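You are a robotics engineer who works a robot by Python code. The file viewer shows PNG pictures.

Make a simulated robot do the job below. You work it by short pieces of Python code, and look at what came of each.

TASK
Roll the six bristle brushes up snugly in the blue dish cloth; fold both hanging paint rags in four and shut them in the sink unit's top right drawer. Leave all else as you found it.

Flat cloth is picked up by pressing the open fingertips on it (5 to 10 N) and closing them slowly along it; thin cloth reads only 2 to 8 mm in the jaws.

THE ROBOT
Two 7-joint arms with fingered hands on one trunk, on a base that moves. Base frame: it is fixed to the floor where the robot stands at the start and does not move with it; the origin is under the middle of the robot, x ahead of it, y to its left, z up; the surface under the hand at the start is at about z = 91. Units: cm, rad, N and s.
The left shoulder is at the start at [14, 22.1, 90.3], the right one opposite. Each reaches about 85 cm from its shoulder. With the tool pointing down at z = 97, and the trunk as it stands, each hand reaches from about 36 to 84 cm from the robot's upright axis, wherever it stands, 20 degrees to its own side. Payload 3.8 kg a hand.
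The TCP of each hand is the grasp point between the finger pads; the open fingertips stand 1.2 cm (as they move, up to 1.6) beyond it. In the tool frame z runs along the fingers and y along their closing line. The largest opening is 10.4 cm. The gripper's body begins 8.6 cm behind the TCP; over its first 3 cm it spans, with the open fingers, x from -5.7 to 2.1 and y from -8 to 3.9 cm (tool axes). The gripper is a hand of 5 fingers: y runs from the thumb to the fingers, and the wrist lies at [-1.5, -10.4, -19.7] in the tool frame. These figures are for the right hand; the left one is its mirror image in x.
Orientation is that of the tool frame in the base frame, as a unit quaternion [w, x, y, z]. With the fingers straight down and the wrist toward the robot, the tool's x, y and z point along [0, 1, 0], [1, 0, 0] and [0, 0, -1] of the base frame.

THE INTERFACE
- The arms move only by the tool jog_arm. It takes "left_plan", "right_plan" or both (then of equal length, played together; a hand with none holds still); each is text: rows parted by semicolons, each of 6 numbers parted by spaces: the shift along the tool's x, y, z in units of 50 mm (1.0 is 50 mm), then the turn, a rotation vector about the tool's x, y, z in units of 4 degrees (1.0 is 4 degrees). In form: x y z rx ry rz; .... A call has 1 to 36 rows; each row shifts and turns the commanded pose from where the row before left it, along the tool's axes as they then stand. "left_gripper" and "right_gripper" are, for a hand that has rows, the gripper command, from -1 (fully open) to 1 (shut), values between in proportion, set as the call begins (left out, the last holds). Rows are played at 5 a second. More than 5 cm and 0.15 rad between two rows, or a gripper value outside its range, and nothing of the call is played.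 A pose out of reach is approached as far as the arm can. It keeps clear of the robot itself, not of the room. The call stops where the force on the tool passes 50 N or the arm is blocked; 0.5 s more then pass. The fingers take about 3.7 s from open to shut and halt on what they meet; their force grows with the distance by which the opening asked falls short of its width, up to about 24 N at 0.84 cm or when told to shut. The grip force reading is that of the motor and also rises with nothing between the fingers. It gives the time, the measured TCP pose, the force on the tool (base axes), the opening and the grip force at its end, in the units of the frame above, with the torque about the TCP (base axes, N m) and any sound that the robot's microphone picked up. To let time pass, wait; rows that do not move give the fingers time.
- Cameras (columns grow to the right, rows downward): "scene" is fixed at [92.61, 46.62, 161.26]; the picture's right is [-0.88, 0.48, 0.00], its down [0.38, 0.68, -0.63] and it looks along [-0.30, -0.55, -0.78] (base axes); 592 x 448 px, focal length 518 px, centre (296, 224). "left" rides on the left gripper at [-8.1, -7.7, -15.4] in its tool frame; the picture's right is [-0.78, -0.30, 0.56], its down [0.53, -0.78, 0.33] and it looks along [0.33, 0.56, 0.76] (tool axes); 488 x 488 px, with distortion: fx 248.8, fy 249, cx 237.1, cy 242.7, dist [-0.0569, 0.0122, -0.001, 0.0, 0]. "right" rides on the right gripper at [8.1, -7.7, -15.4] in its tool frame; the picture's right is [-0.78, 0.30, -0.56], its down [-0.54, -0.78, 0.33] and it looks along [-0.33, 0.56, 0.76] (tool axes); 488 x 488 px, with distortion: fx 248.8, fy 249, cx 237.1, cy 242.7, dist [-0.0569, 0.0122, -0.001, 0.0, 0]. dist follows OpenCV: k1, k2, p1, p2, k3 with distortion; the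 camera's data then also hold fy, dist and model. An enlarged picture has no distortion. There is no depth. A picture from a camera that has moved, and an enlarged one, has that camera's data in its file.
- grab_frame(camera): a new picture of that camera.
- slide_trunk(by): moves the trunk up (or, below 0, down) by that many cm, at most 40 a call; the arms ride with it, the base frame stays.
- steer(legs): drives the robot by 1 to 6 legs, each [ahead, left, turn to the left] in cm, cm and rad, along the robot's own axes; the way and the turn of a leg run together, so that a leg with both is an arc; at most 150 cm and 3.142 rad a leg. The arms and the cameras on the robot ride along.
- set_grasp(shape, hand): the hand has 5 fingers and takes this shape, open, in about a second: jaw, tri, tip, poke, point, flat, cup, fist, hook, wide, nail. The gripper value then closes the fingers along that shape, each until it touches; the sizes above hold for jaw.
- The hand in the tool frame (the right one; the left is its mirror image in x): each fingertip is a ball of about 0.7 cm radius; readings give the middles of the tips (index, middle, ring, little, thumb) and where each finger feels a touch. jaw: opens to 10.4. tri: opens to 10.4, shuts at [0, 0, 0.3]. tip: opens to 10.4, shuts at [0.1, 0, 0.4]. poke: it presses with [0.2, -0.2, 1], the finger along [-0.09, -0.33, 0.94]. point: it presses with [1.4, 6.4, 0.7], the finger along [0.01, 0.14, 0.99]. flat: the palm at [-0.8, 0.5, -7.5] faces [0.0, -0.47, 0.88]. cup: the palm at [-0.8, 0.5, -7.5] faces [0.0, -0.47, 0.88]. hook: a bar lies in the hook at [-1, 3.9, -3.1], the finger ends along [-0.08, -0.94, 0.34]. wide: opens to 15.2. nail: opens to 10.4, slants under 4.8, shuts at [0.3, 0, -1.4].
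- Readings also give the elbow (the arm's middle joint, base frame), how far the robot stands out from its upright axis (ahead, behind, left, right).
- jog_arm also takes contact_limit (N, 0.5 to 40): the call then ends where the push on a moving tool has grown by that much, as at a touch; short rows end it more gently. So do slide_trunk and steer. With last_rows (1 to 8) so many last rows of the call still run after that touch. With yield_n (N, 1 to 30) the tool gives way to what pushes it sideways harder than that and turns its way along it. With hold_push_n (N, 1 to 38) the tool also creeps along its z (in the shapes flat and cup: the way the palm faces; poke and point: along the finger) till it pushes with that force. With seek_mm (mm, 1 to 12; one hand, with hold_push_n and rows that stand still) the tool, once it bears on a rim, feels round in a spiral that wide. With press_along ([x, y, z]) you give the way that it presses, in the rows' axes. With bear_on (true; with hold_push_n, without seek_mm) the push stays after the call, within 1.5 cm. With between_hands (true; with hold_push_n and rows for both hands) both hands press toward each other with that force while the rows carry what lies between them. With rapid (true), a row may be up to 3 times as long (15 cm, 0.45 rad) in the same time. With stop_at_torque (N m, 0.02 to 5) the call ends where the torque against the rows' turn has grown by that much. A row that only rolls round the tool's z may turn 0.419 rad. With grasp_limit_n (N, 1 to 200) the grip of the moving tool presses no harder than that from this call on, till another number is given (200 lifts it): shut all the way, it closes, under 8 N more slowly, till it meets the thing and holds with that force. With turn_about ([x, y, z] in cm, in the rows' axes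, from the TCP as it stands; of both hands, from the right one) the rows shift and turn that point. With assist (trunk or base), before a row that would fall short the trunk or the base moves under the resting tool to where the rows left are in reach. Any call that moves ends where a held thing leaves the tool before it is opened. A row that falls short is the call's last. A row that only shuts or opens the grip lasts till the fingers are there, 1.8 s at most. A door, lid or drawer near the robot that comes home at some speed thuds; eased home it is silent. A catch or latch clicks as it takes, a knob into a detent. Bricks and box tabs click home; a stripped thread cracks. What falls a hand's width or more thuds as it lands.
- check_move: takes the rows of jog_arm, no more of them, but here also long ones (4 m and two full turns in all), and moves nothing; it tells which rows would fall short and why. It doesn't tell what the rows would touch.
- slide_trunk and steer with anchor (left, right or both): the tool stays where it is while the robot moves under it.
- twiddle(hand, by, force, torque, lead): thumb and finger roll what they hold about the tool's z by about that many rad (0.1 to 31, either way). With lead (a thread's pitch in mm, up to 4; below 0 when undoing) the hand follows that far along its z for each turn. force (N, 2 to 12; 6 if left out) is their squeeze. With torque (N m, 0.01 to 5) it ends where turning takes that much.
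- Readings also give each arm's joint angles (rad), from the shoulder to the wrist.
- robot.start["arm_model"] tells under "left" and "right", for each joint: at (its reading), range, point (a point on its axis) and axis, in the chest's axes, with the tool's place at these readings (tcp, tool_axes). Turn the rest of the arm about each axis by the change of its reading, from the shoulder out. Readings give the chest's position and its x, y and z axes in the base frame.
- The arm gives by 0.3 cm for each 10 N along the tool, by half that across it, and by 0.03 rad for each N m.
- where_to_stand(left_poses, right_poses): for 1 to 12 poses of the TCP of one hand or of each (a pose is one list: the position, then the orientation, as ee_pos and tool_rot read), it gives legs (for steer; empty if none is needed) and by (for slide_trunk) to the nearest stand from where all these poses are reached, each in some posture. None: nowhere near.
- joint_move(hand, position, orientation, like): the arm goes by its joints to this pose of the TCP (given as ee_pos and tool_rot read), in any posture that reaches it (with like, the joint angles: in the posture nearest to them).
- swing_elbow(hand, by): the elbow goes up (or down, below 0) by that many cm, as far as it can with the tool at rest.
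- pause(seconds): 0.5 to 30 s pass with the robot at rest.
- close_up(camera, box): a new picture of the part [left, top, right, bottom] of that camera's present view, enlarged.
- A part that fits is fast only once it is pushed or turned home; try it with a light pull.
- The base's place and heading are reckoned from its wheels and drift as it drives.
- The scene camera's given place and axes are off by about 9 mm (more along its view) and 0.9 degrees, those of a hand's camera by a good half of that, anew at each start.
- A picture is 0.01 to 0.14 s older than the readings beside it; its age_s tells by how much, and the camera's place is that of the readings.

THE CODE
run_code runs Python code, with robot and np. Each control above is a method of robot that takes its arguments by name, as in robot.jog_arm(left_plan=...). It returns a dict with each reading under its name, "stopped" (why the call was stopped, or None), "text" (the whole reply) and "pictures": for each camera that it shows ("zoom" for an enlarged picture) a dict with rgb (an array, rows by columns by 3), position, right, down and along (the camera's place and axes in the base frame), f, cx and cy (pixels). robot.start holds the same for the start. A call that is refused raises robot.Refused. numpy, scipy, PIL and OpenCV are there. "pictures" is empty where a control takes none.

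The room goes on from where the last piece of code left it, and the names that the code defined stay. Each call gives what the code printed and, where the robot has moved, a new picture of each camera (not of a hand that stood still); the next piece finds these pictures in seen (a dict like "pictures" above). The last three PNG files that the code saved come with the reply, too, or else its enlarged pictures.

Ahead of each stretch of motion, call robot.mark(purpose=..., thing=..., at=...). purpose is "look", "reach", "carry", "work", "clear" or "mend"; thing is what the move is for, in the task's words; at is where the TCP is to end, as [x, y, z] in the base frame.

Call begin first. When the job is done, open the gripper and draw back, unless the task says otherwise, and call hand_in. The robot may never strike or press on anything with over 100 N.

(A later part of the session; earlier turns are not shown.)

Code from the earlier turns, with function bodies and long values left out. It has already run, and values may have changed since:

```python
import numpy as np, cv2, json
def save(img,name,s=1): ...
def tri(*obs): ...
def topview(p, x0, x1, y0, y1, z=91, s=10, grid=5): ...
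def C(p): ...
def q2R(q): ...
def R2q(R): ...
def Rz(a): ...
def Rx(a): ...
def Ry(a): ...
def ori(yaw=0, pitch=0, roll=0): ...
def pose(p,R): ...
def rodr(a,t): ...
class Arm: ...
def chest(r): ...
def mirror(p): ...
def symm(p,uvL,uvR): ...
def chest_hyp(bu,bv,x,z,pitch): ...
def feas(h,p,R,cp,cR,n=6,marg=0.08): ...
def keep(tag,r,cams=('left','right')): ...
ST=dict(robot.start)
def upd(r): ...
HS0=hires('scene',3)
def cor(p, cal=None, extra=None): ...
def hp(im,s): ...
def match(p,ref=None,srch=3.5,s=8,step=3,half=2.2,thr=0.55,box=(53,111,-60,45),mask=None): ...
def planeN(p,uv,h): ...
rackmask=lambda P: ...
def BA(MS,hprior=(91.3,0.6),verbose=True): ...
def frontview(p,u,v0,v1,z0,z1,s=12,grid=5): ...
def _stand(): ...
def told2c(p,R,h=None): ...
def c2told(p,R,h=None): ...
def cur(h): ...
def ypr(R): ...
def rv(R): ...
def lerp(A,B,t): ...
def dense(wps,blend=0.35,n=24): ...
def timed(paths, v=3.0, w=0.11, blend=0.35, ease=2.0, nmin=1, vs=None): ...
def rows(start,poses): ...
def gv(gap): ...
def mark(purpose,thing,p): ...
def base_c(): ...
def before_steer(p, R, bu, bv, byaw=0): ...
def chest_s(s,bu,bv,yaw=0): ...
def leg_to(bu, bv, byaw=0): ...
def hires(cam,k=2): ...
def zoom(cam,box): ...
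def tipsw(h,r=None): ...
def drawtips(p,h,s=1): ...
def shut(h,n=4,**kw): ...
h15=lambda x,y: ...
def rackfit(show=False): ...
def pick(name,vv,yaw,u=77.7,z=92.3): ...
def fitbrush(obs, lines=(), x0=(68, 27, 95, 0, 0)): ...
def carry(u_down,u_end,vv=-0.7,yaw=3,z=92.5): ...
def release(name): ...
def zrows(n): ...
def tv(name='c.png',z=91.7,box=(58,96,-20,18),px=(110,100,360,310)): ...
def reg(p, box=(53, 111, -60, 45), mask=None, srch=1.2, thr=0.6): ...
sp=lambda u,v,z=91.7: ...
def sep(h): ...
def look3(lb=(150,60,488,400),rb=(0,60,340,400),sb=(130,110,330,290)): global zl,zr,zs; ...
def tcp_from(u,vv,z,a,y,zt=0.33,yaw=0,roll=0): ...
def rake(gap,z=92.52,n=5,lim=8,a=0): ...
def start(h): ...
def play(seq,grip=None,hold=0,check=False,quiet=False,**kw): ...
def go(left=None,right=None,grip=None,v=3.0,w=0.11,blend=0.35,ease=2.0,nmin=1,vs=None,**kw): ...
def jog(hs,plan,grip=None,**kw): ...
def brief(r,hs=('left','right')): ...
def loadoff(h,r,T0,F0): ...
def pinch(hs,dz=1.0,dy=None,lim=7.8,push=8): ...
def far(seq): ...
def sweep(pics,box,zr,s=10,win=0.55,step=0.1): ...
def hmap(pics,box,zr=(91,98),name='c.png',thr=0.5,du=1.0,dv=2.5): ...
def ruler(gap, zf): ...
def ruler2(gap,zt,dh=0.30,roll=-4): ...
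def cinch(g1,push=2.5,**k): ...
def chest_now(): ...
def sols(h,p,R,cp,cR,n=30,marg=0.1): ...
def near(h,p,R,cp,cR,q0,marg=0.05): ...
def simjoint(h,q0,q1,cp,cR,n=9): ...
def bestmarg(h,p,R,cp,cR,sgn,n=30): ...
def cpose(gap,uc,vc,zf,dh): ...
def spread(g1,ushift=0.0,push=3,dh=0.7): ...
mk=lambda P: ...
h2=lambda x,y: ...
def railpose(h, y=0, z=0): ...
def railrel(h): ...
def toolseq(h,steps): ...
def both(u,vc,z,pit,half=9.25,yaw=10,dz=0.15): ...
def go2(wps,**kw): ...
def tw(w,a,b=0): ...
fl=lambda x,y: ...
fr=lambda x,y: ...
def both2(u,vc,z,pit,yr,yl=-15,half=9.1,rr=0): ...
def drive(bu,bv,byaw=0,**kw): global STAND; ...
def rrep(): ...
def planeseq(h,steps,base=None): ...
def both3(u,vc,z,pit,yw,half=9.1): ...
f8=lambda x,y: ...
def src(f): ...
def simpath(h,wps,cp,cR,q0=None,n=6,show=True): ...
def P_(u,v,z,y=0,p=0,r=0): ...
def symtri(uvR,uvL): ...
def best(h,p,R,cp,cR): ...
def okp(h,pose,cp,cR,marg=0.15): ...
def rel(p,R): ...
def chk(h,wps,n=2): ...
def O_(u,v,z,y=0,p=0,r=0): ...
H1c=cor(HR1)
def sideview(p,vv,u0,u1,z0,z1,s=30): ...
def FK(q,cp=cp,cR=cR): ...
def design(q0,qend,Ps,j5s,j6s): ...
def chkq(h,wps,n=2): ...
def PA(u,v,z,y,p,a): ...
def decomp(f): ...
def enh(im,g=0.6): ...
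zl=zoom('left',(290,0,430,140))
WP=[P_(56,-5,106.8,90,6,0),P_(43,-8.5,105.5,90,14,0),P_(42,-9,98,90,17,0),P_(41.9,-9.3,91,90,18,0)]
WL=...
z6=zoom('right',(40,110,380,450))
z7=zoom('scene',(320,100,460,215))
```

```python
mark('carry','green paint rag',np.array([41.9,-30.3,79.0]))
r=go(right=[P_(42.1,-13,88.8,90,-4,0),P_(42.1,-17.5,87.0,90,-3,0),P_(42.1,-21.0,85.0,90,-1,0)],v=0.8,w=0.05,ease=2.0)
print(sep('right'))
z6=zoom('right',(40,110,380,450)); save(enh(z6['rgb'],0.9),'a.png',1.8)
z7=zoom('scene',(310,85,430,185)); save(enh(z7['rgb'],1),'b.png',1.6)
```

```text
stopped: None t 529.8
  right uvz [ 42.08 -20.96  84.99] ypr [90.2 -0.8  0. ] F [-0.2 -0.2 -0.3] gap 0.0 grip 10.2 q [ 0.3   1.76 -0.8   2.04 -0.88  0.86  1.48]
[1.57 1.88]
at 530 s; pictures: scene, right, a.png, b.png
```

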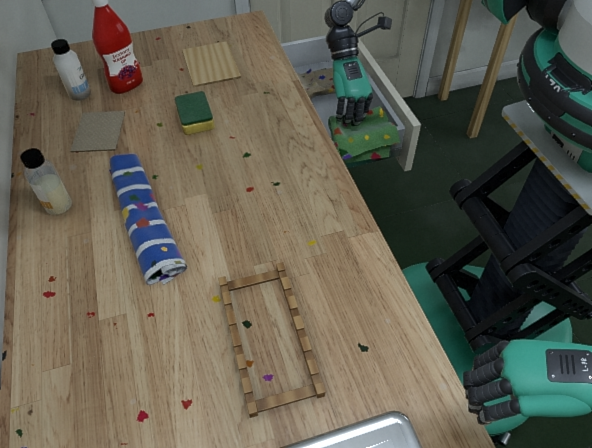

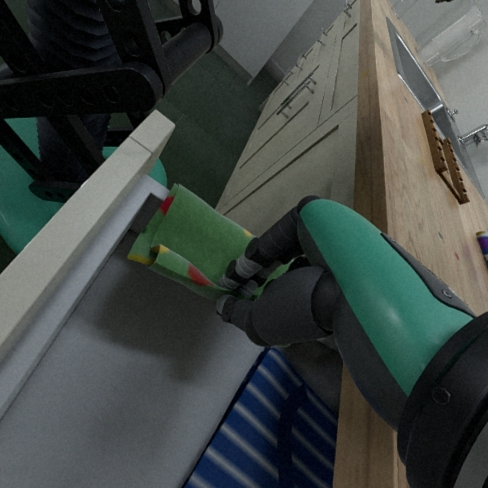

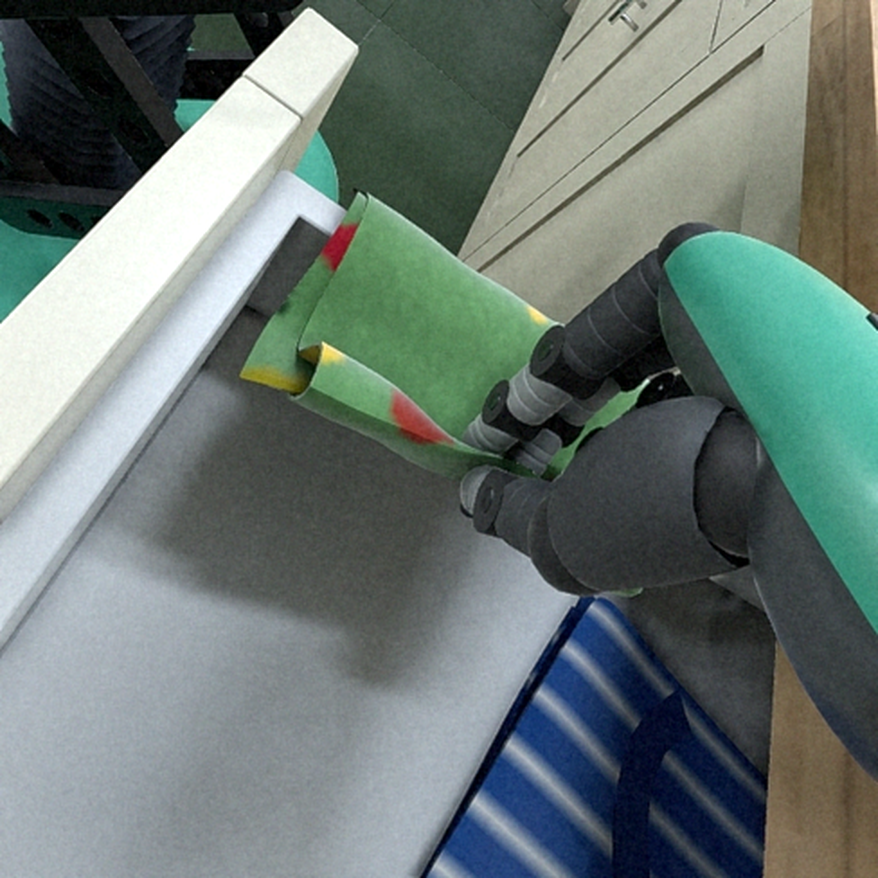

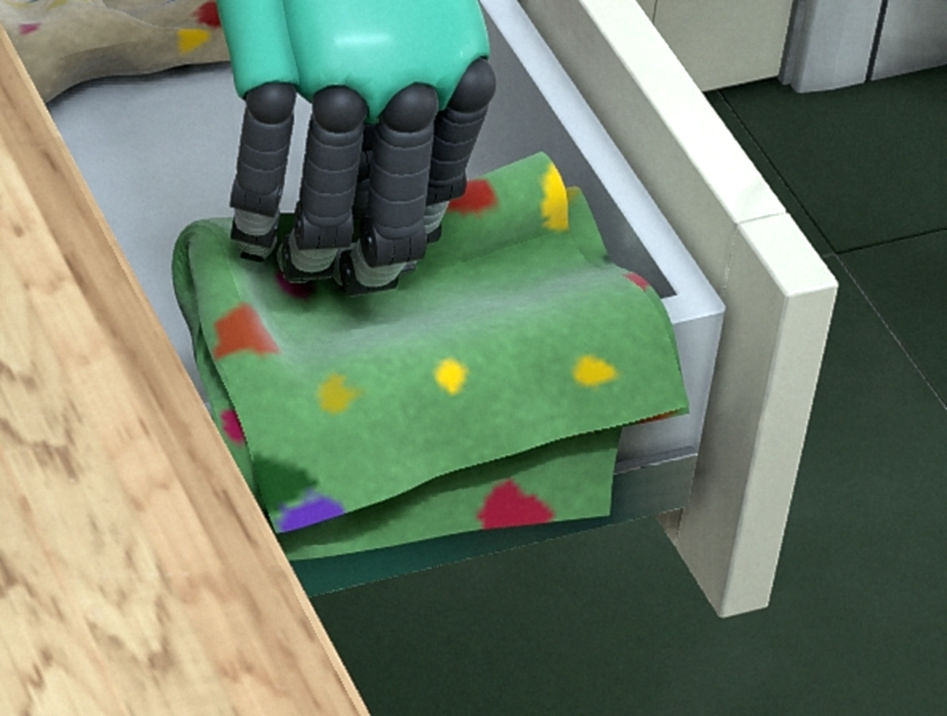

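```python
r=go(right=[P_(42.0,-25.3,82.3,90,1,0),P_(41.9,-28.8,80.4,90,4,0),P_(41.8,-31.2,79.2,90,7,0)],v=0.8,w=0.05,ease=2.0)
print(sep('right'))
z6=zoom('right',(40,90,380,430)); save(enh(z6['rgb'],0.9),'a.png',1.8)
z7=zoom('scene',(300,70,420,170)); save(enh(z7['rgb'],1),'b.png',1.6)
```

```text
stopped: None t 533.9
  right uvz [ 41.76 -31.18  79.15] ypr [90.1  7.1 -0.2] F [ 0.1 -0.1 -0.1] gap 0.0 grip 9.6 q [ 0.27  1.6  -0.9   1.54 -0.62  1.12  0.99]
[1.57 1.88]
at 534 s; pictures: scene, right, a.png, b.png
```

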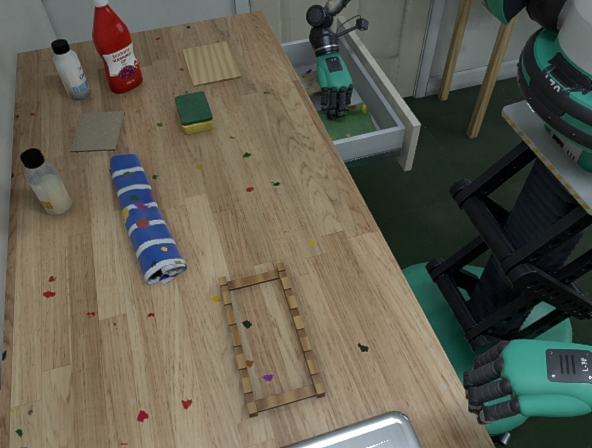

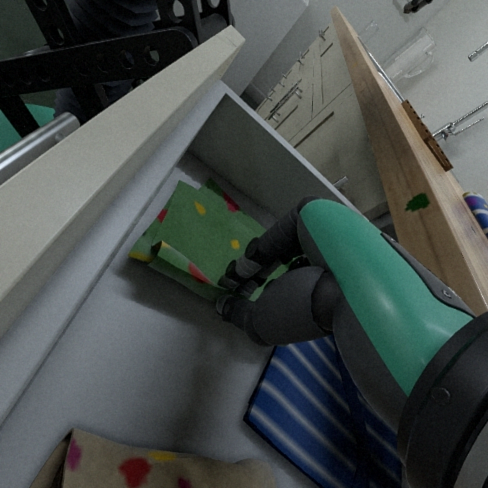

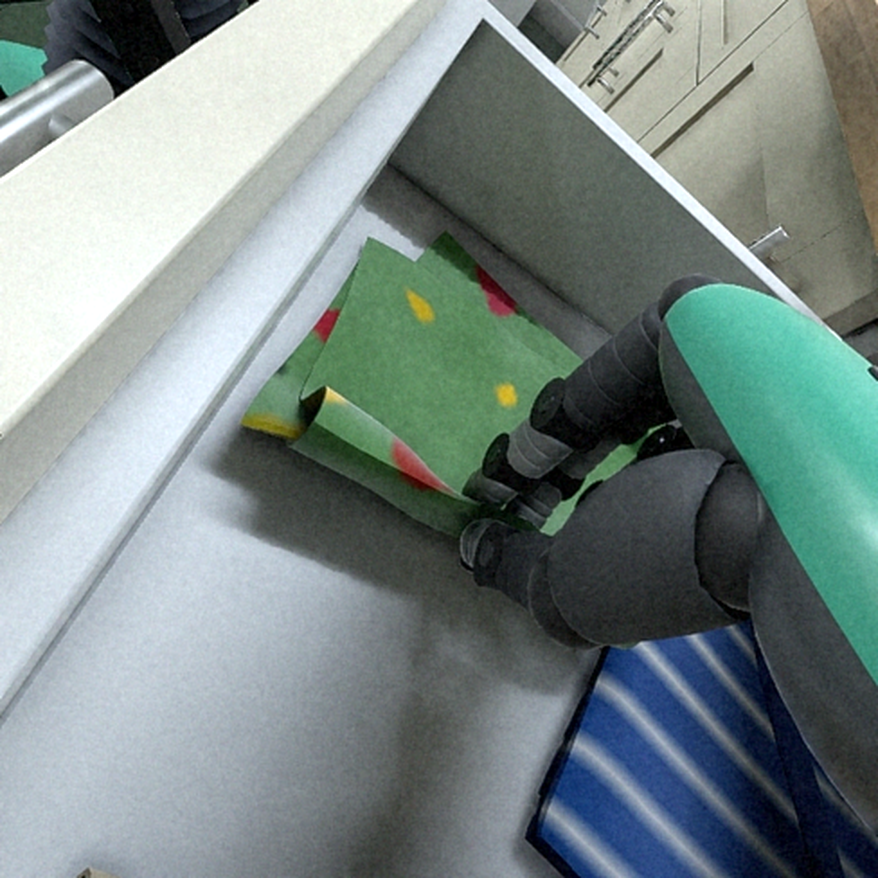

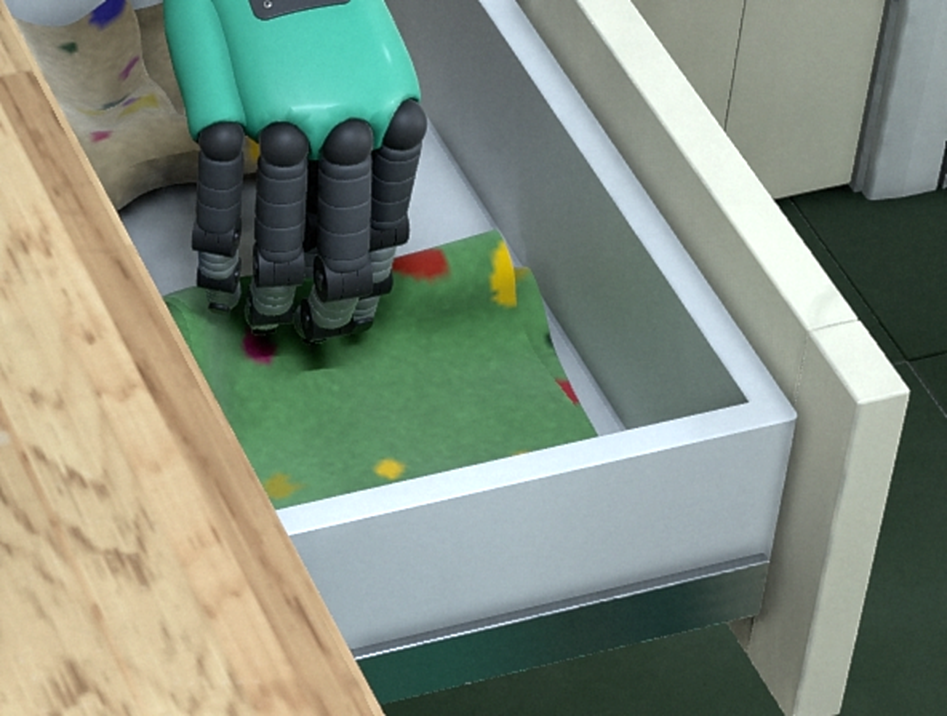

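```python
p0_,R0_=start('right')
mark('clear','green paint rag',p0_+np.array([0,-1.5,9]))
r=play({'right':[(p0_+np.array(d),R0_) for d in [(0,-0.1,-0.1),(0,-0.3,-0.1),(0,-0.5,0),(0,-0.7,0.2),(0,-0.9,0.6),(0,-1.1,1.3),(0,-1.2,2.2),(0,-1.3,3.5),(0,-1.4,5.0),(0,-1.5,6.6),(0,-1.5,8),(0,-1.5,9)]]},grip={'right':3.4})
zr=hires('right',2); zc=cor(zr)
save(topview(zc,31,56,-56,-14,z=77.0,s=26),'a.png')
z6=zoom('right',(60,110,330,380)); save(enh(z6['rgb'],0.9),'b.png',1.8)
z7=zoom('scene',(295,55,415,165)); save(enh(z7['rgb'],1),'c.png',1.6)
```

```text
stopped: None t 536.7
  right uvz [ 41.8  -32.59  88.17] ypr [90.1  6.9  0.1] F [ 0.3 -0.5 -0.2] gap 3.31 grip 0.1 q [ 0.32  1.83 -0.87  1.66 -0.5   1.21  1.02]
at 537 s; pictures: scene, right, a.png, b.png, c.png
```

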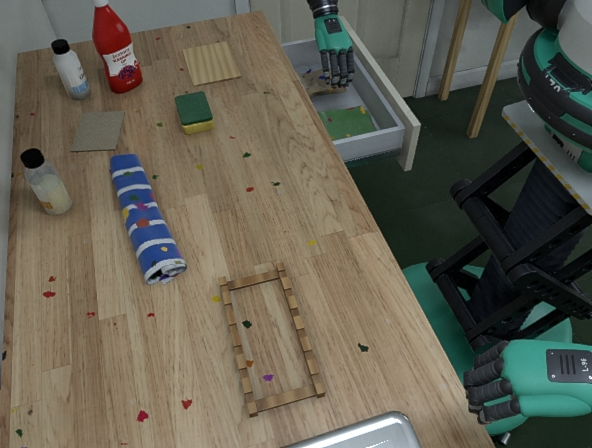

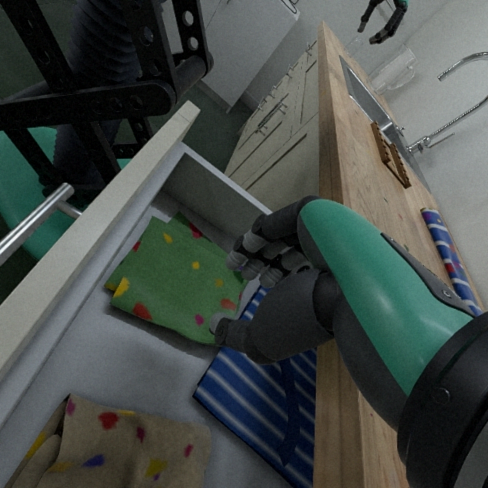

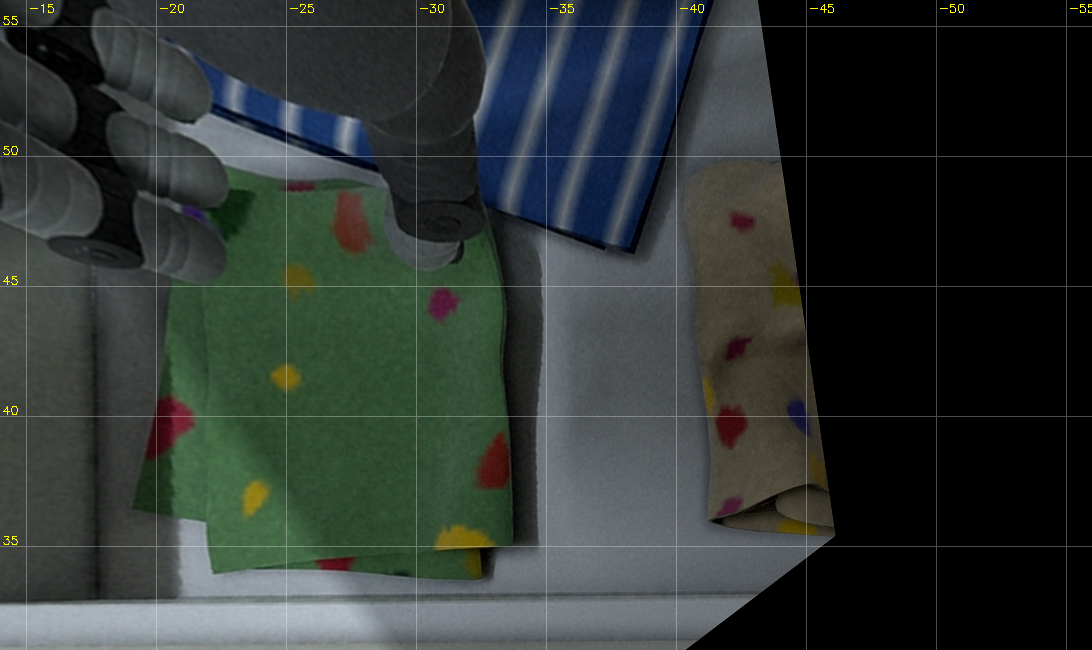

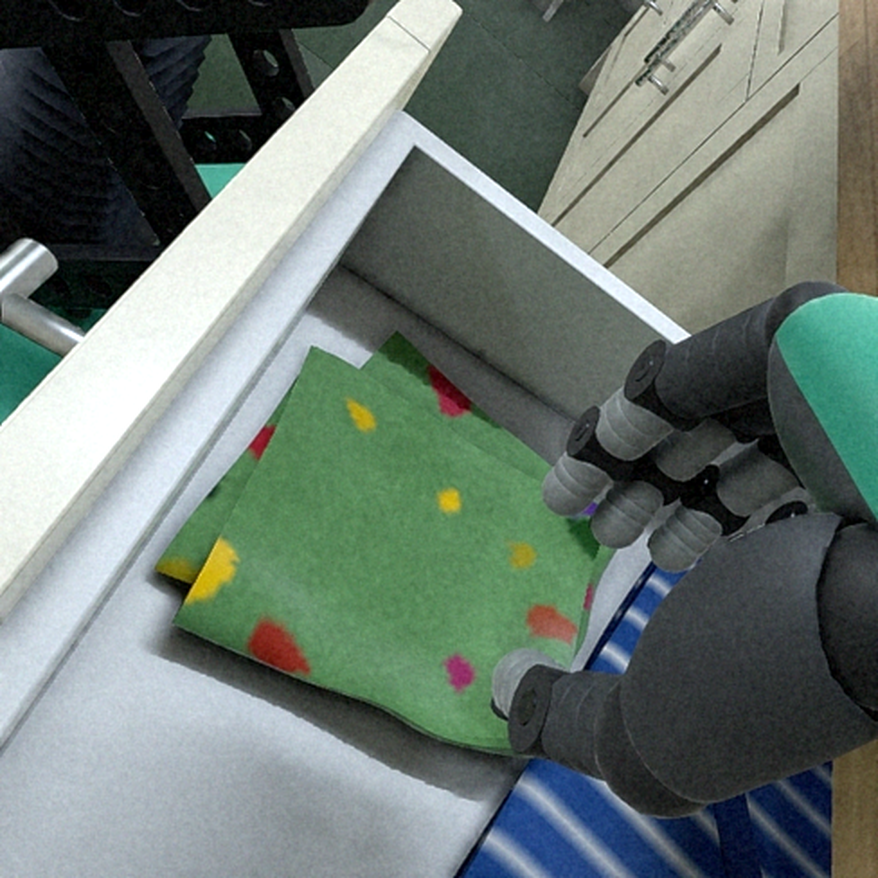

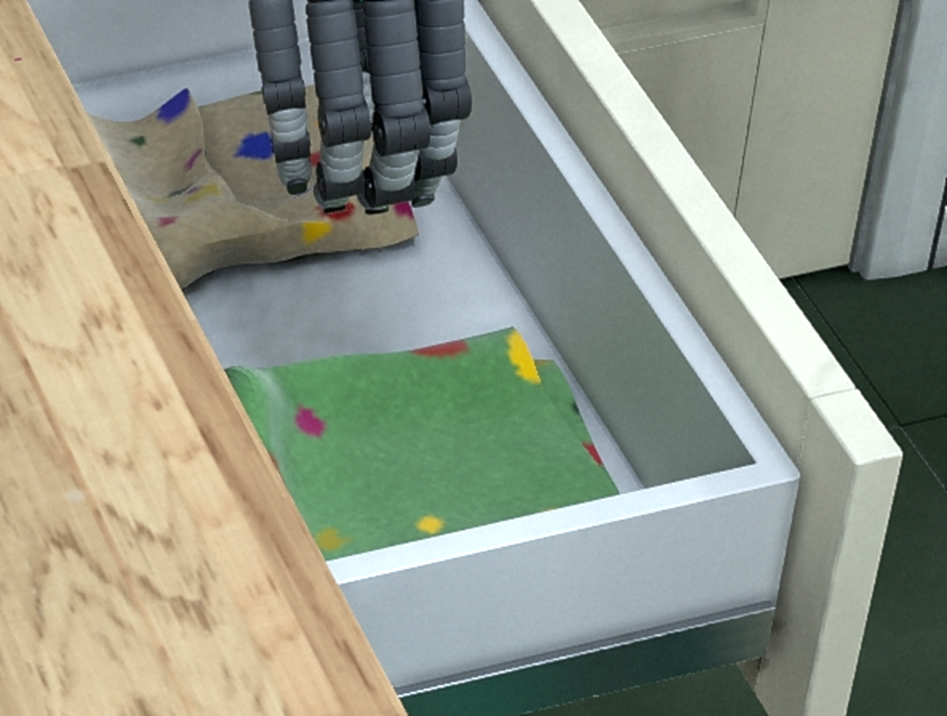

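```python
for yw_,pt_ in ((0,30),(15,28),(25,25)):
    WS=[P_(36,-35,92,65,10),P_(24,-37,91,max(yw_,25),20),P_(21,-37,82,yw_,pt_),P_(22.3,-36,76.6,yw_,pt_)]
    print(yw_,pt_); chk('right',WS+[P_(36,-36,76.6,yw_,pt_),P_(50.5,-36,76.6,yw_,pt_),P_(42,-36,78,yw_,pt_),P_(38,-34,92,yw_,pt_-10)],n=4)
cp,cR=chest_now()
WS=[P_(36,-35,92,65,10),P_(24,-37,91,25,20),P_(21,-37,82,0,30),P_(22.3,-36,76.6,0,30)]
q=simpath('right',[cur('right')]+WS+[P_(36,-36,76.6,0,30),P_(50.5,-36,76.6,0,30)],cp,cR)
```

```text
0 30
check 32 rows: every row is in reach
15 28
check 32 rows: every row is in reach
25 25
check 32 rows: every row is in reach
[ 36. -35.  92.] [65. 10. -0.] q [ 0.48  2.16 -1.28  1.85 -0.05  1.04  0.88] err 0.00 marg 0.41 j1 el [ 12. -36. 133.] wr [ 32. -48. 110.]
[ 24. -37.  91.] [25. 20.  0.] q [ 0.81  2.44 -2.01  2.    0.41  0.97  0.57] err 0.00 marg 0.13 j1 el [  2. -31. 135.] wr [ 10. -45. 106.]
[ 21. -37.  82.] [-0. 30.  0.] q [ 1.34  2.52 -2.52  1.91  0.57  0.84  0.36] err 0.83 marg 0.05 j1 el [ -6. -29. 125.] wr [  3. -39.  95.]
[ 22.3 -36.   76.6] [-0. 30.  0.] q [ 1.5   2.52 -2.52  1.87  0.33  0.66  0.56] err 3.78 marg 0.05 j1 el [ -6. -29. 121.] wr [  6. -40.  93.]
[ 36.  -36.   76.6] [-0. 30.  0.] q [ 1.89  2.52 -2.52  1.91 -0.11  0.36  0.96] err 3.31 marg 0.05 j1 el [ -5. -29. 112.] wr [ 18. -39.  91.]
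[ 50.5 -36.   76.6] [-0. 30.  0.] q [ 2.42  2.52 -2.52  1.8  -1.37  0.49  2.14] err 5.36 marg 0.05 j1 el [  2. -29. 103.] wr [ 31. -41.  94.]
at 537 s; pictures: scene
```

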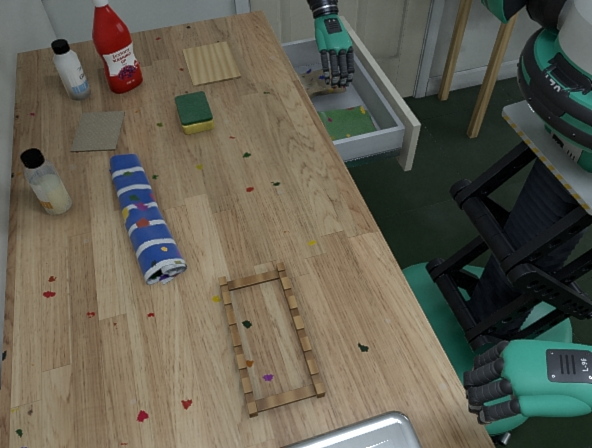

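```python
mark('reach','top right drawer',np.array([22.3,-35.5,76.7]))
WS=[P_(36,-35,92.3,65,10),P_(24,-37,91.3,25,20),P_(20.8,-36.5,82,8,29),P_(22.0,-35.5,76.7,5,30)]
r=go(right=WS,grip={'right':0.6},v=2.2,w=0.11,ease=2.5,blend=0.3)
print(np.round(tipsw('right'),1))
zs=zoom('scene',(360,40,480,131)); zc=cor(zs)
save(sideview(zc,-36.5,8,36,70,94,s=30),'a.png')
zr=hires('right',2); save(zr['rgb'],'b.png')
```

```text
stopped: None t 541.4
  right uvz [ 21.94 -35.41  76.65] ypr [ 5. 30.  0.] F [-0.3  1.4 -0.3] gap 0.55 grip 0.1 q [ 0.63  1.67 -2.45  1.75  1.42  1.49 -0.14]
[[ 23.  -34.7  76.8]
 [ 23.2 -36.5  76.8]
 [ 23.1 -38.   77.3]
 [ 22.7 -39.6  78.3]
 [ 21.2 -35.4  75.8]]
at 541 s; pictures: scene, right, a.png, b.png
```

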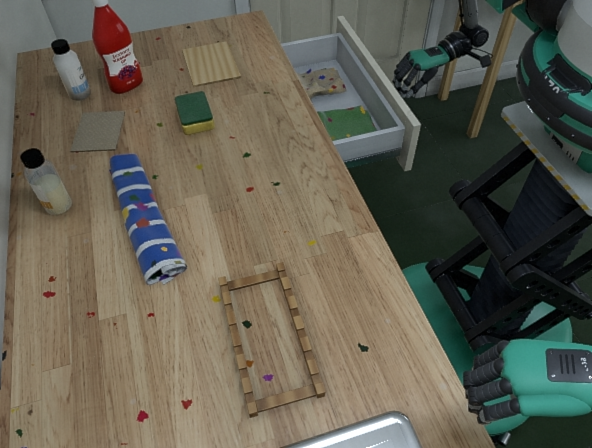

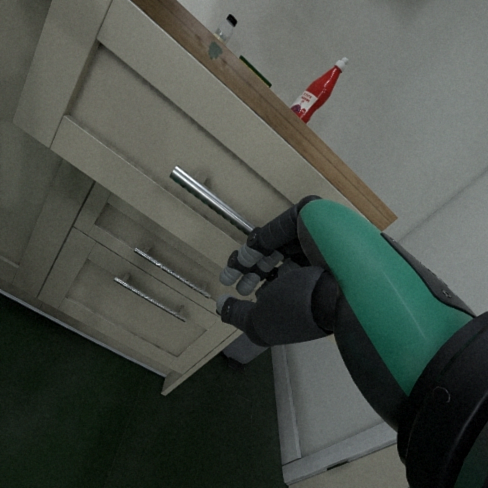

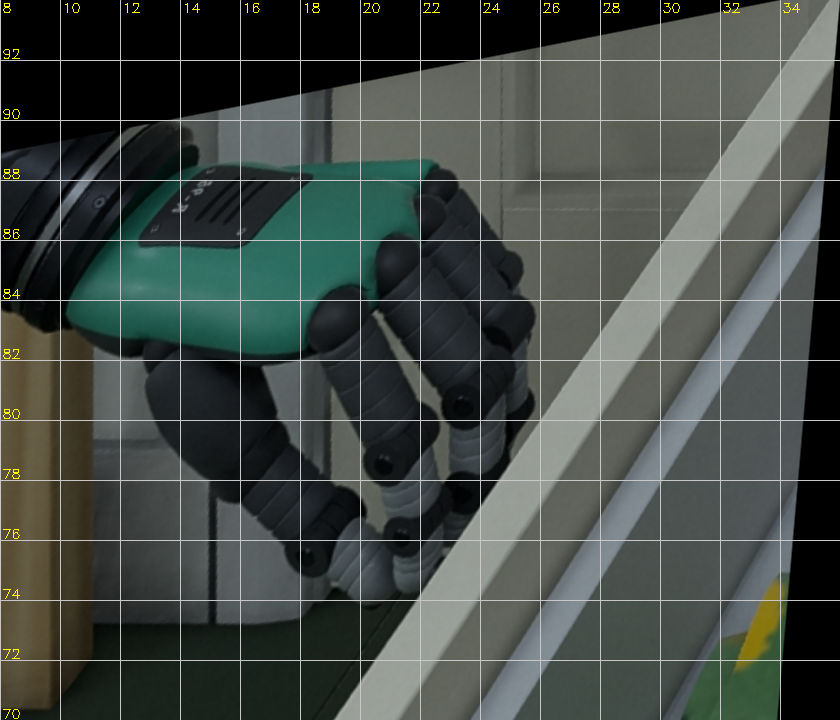

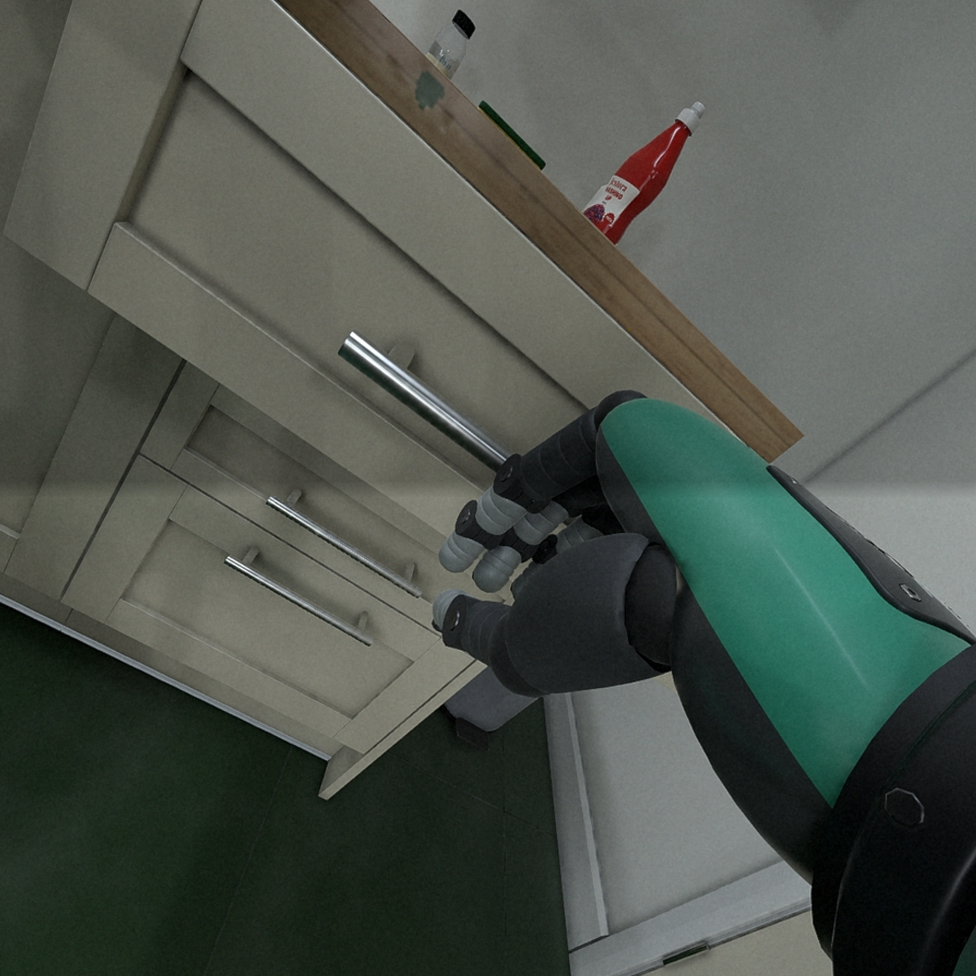

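```python
p0_,R0_=start('right')
mark('work','top right drawer',np.array([49.5,-35.5,76.7]))
us=[22.5,23.0,23.5,24.1,24.9,26.0]+list(np.arange(27.3,43,1.4))+[44.0,44.9,45.6]
r=play({'right':[(np.array([u,-35.5,76.7]),R0_) for u in us]})
print([l for l in r['text'].split('\n') if 'sound' in l.lower() or 'heard' in l.lower()])
if not r['stopped']:
    r=play({'right':[(np.array([u,-35.5,76.7]),R0_) for u in list(np.arange(46.0,48.5,0.45))+list(np.arange(48.6,51.0,0.2))]},contact_limit=7)
    print(r['text'][:900])
zr=hires('right',2); save(zr['rgb'],'a.png')
```

```text
stopped: None t 545.9
  right uvz [ 45.53 -35.3   76.58] ypr [ 4.9 30.1  0.1] F [-3.7  2.3  1. ] gap 0.55 grip 0.1 q [ 0.65  1.67 -1.8   1.78  1.55  0.83 -0.12]
   > right_touch: [-, [-1.22, 3.84, -1.41], -, -, -]
[]
stopped: stopped in row 16 (right hand): the force on the tool changed by as much as was asked; the commanded pose now lies on the row's line, as far along as the tool got t 549.5
  right uvz [ 49.52 -35.29  76.71] ypr [ 4.9 30.2 -0.1] F [-5.4  1.7  0.8] gap 0.53 grip 0.0 q [ 0.68  1.62 -1.74  1.73  1.58  0.74 -0.12]
   > right_touch: [-, [-1.29, 3.69, -1.38], -, -, -]
   > heard: click
   > stopped in row 16 (right hand): the force on the tool changed by as much as was asked; the commanded pose now lies on the row's line, as far along as the tool got
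time_s: 549.5
left_ee_pos: [62.42, 38.29, 103.09]
left_tool_rot: [0.063, 0.908, 0.412, 0.03]
left_contact_force: [0.9, -0.1, 0.3]
left_torque: [0.05, 0.14, -0.05]
left_finger_gap: 2.78
left_grip_force: 0.1
left_shape: jaw
left_fingertips: [[-0.59, 2.16, 0.39], [1.09, 2.07, 0.4], [2.79, 2.02, 0.07], [4.18, 2.32, -1.18], [0.03, -2.16, 0.27]]
left_joint angles: [1.115, 1.916, -1.096, 2.121, 2.009, -0.702, -0.443]
left_elbow: [22.79, 58.99, 125.0]
right_ee_pos: [41.64, -44.52, 76.71]
right_tool_rot: [0.195, 0.72, 0.643, 0.173]
right_contact_force: [-5.0, 2.7, 0.8]
right_torque: [-0.09, -0.17, -0.03]
right_finger_gap: 0.53
right_grip_force: 0.0
right_shape: jaw
right_fingertips: [[0.65, 1.09, 0.44], [-1.15, 0.95, 0.29], [-2.69, 1.12, -0.06], [-4.24, 1.19, -1.22], [0.04, -1.06, 0.34]]
right_touch: [-, [-1.29, 3.69, -1.38], -, -, -]
right_joint angles: [0.684, 1.616, -1.737, 1.733, 1.578, 0.737
at 549 s; pictures: scene, right, a.png
```

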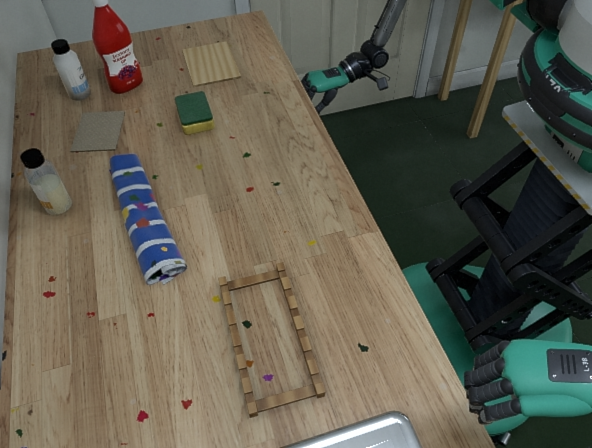

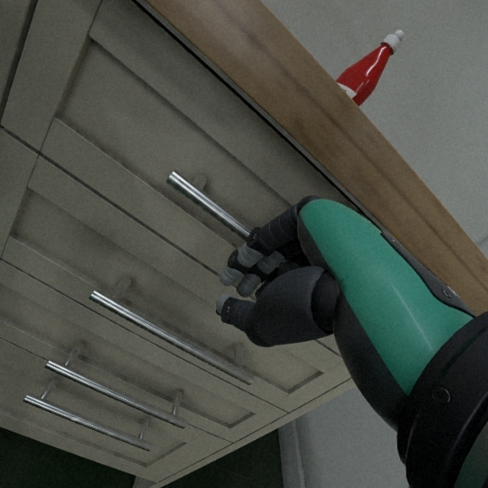

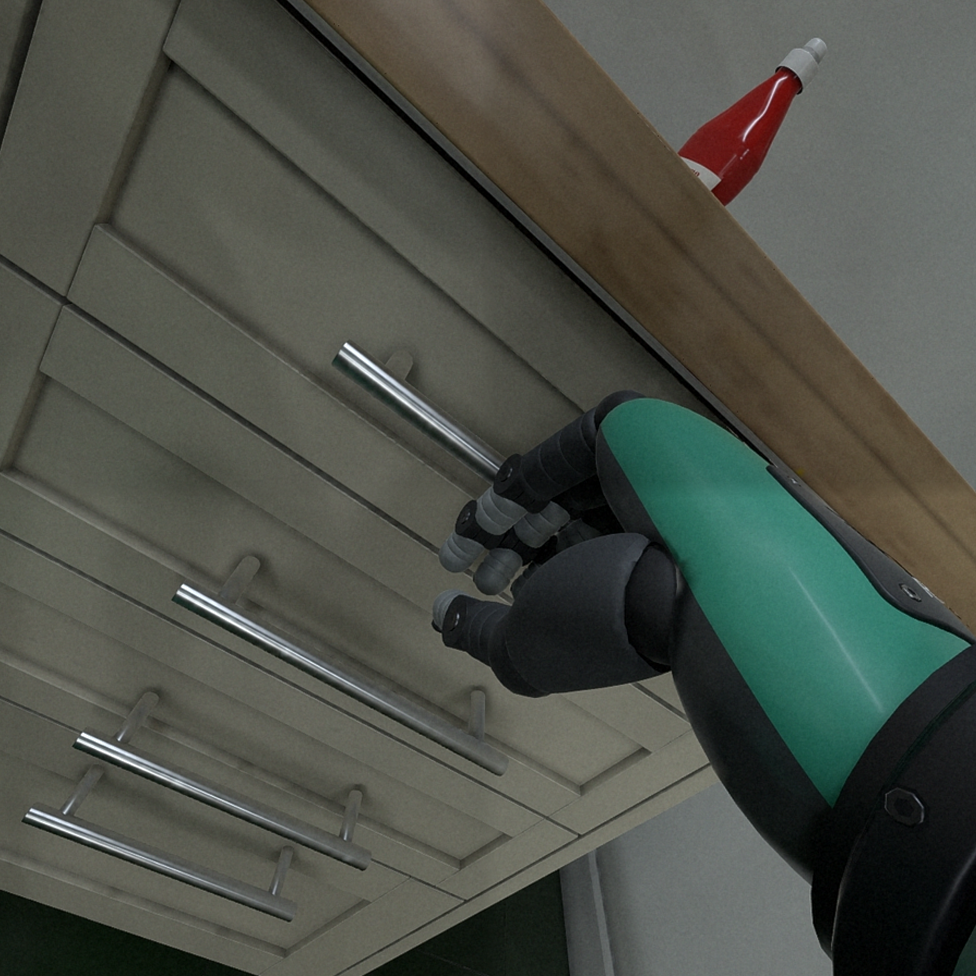

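```python
mark('clear','top right drawer',np.array([36,-36,82]))
p0_,R0_=cur('right')
r=go(right=[(p0_+np.array([-3.5,0,0.2]),R0_)],v=1.0,ease=1.5)
Lp_=start('left')
r=go(right=[P_(35,-36,82,5,30)],left=[(Lp_[0]+np.array([-1.0,0,0]),Lp_[1])] if False else None,grip={'right':10.4},v=1.0,ease=2.0,hold=4)
s=hires('scene',2); save(s['rgb'],'a.png')
save(HS0['rgb'],'b.png')
zr=hires('right',2); save(zr['rgb'],'c.png')
zc=cor(zr)
```

```text
(aim and place differ by 0.31 right )
stopped: None t 551.1
  right uvz [ 46.3  -35.42  76.86] ypr [ 5.  29.9  0. ] F [ 0.   0.  -0.2] gap 0.55 grip 0.1 q [ 0.64  1.67 -1.77  1.78  1.56  0.81 -0.12]
stopped: None t 554.9
  right uvz [ 34.9  -36.    81.93] ypr [ 5.  29.9  0. ] F [ 0.1  0.2 -0.2] gap 9.55 grip 0.1 q [ 0.5   1.93 -1.89  1.98  1.41  1.04 -0.06]
   > right_mean force: [0.13, 0.09, -0.17]
at 558 s; pictures: scene, right, a.png, b.png, c.png
```

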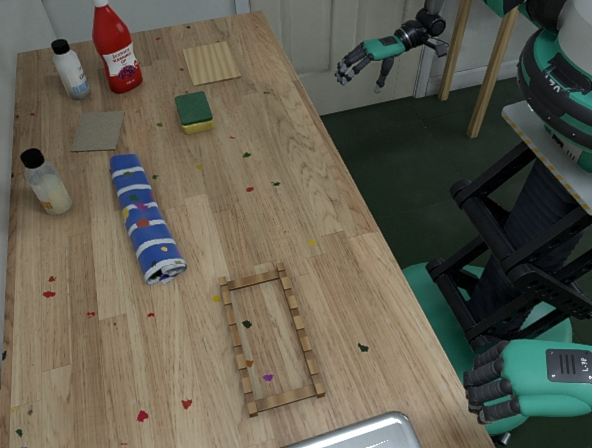

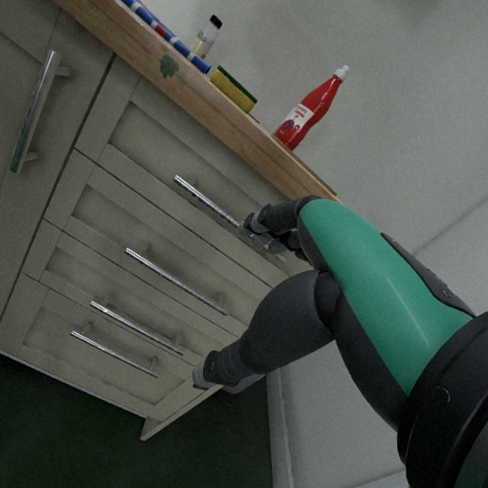

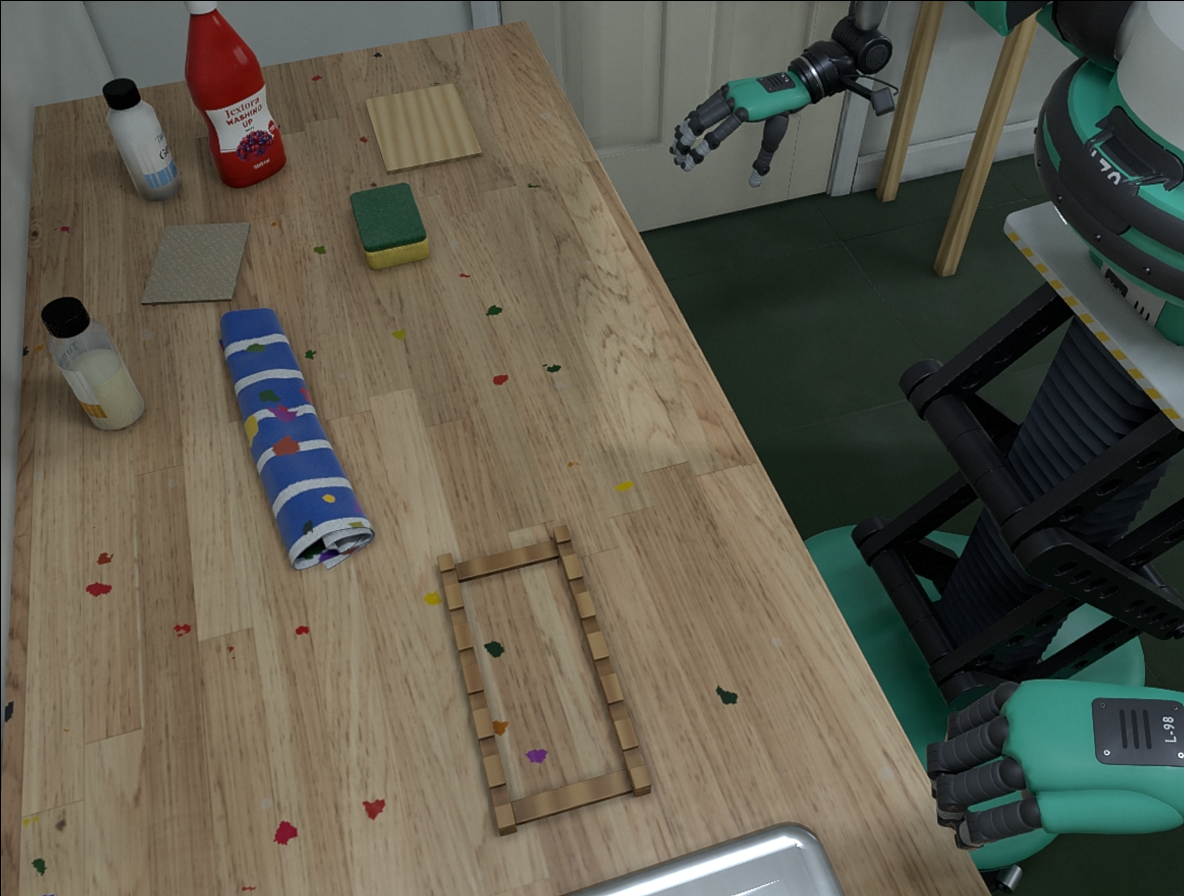

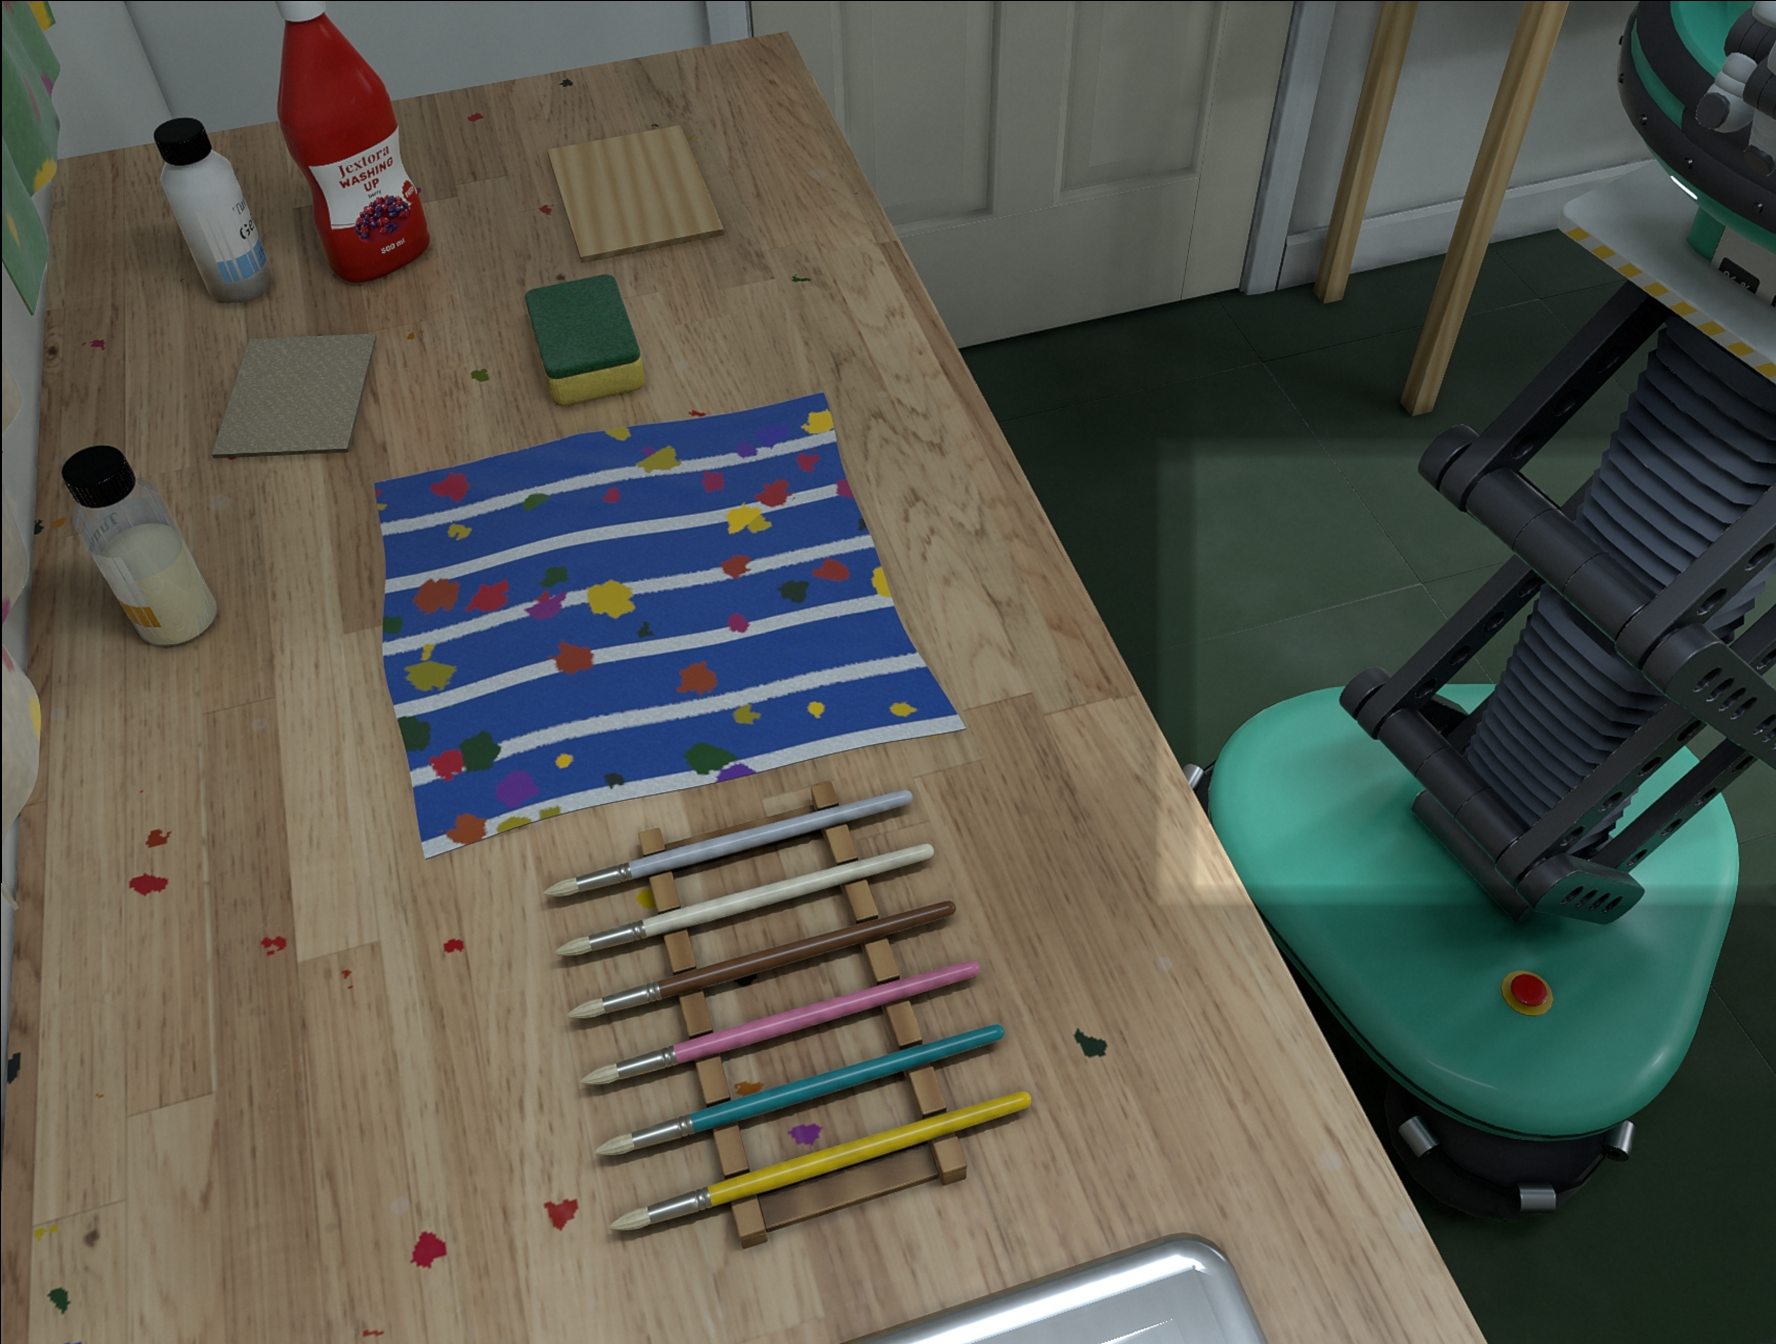

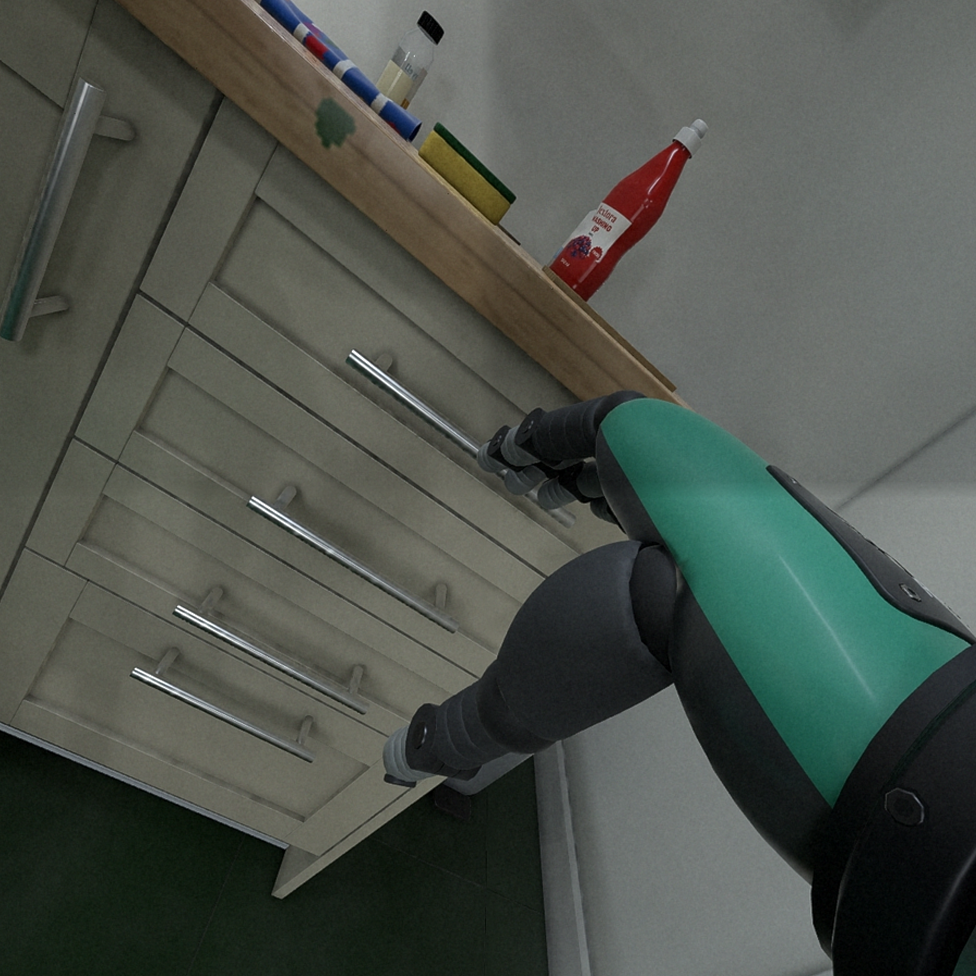

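```python
z7=zoom('scene',(90,140,220,300)); save(z7['rgb'],'a.png',1.6)
print('top bar now',tri((zc,(350,358)),(H1c,(478,1189))),'second bar',tri((zc,(250,502)),(H1c,(431,1172))))
save(topview(cor(s),80,104,-22,20,z=92.5,s=24),'b.png')
```

```text
top bar now (array([ 53.04, -26.59,  79.59]), array([0.21, 0.21])) second bar (array([ 52.8 , -26.65,  65.45]), array([0.21, 0.21]))
at 560 s; pictures: a.png, b.png
```

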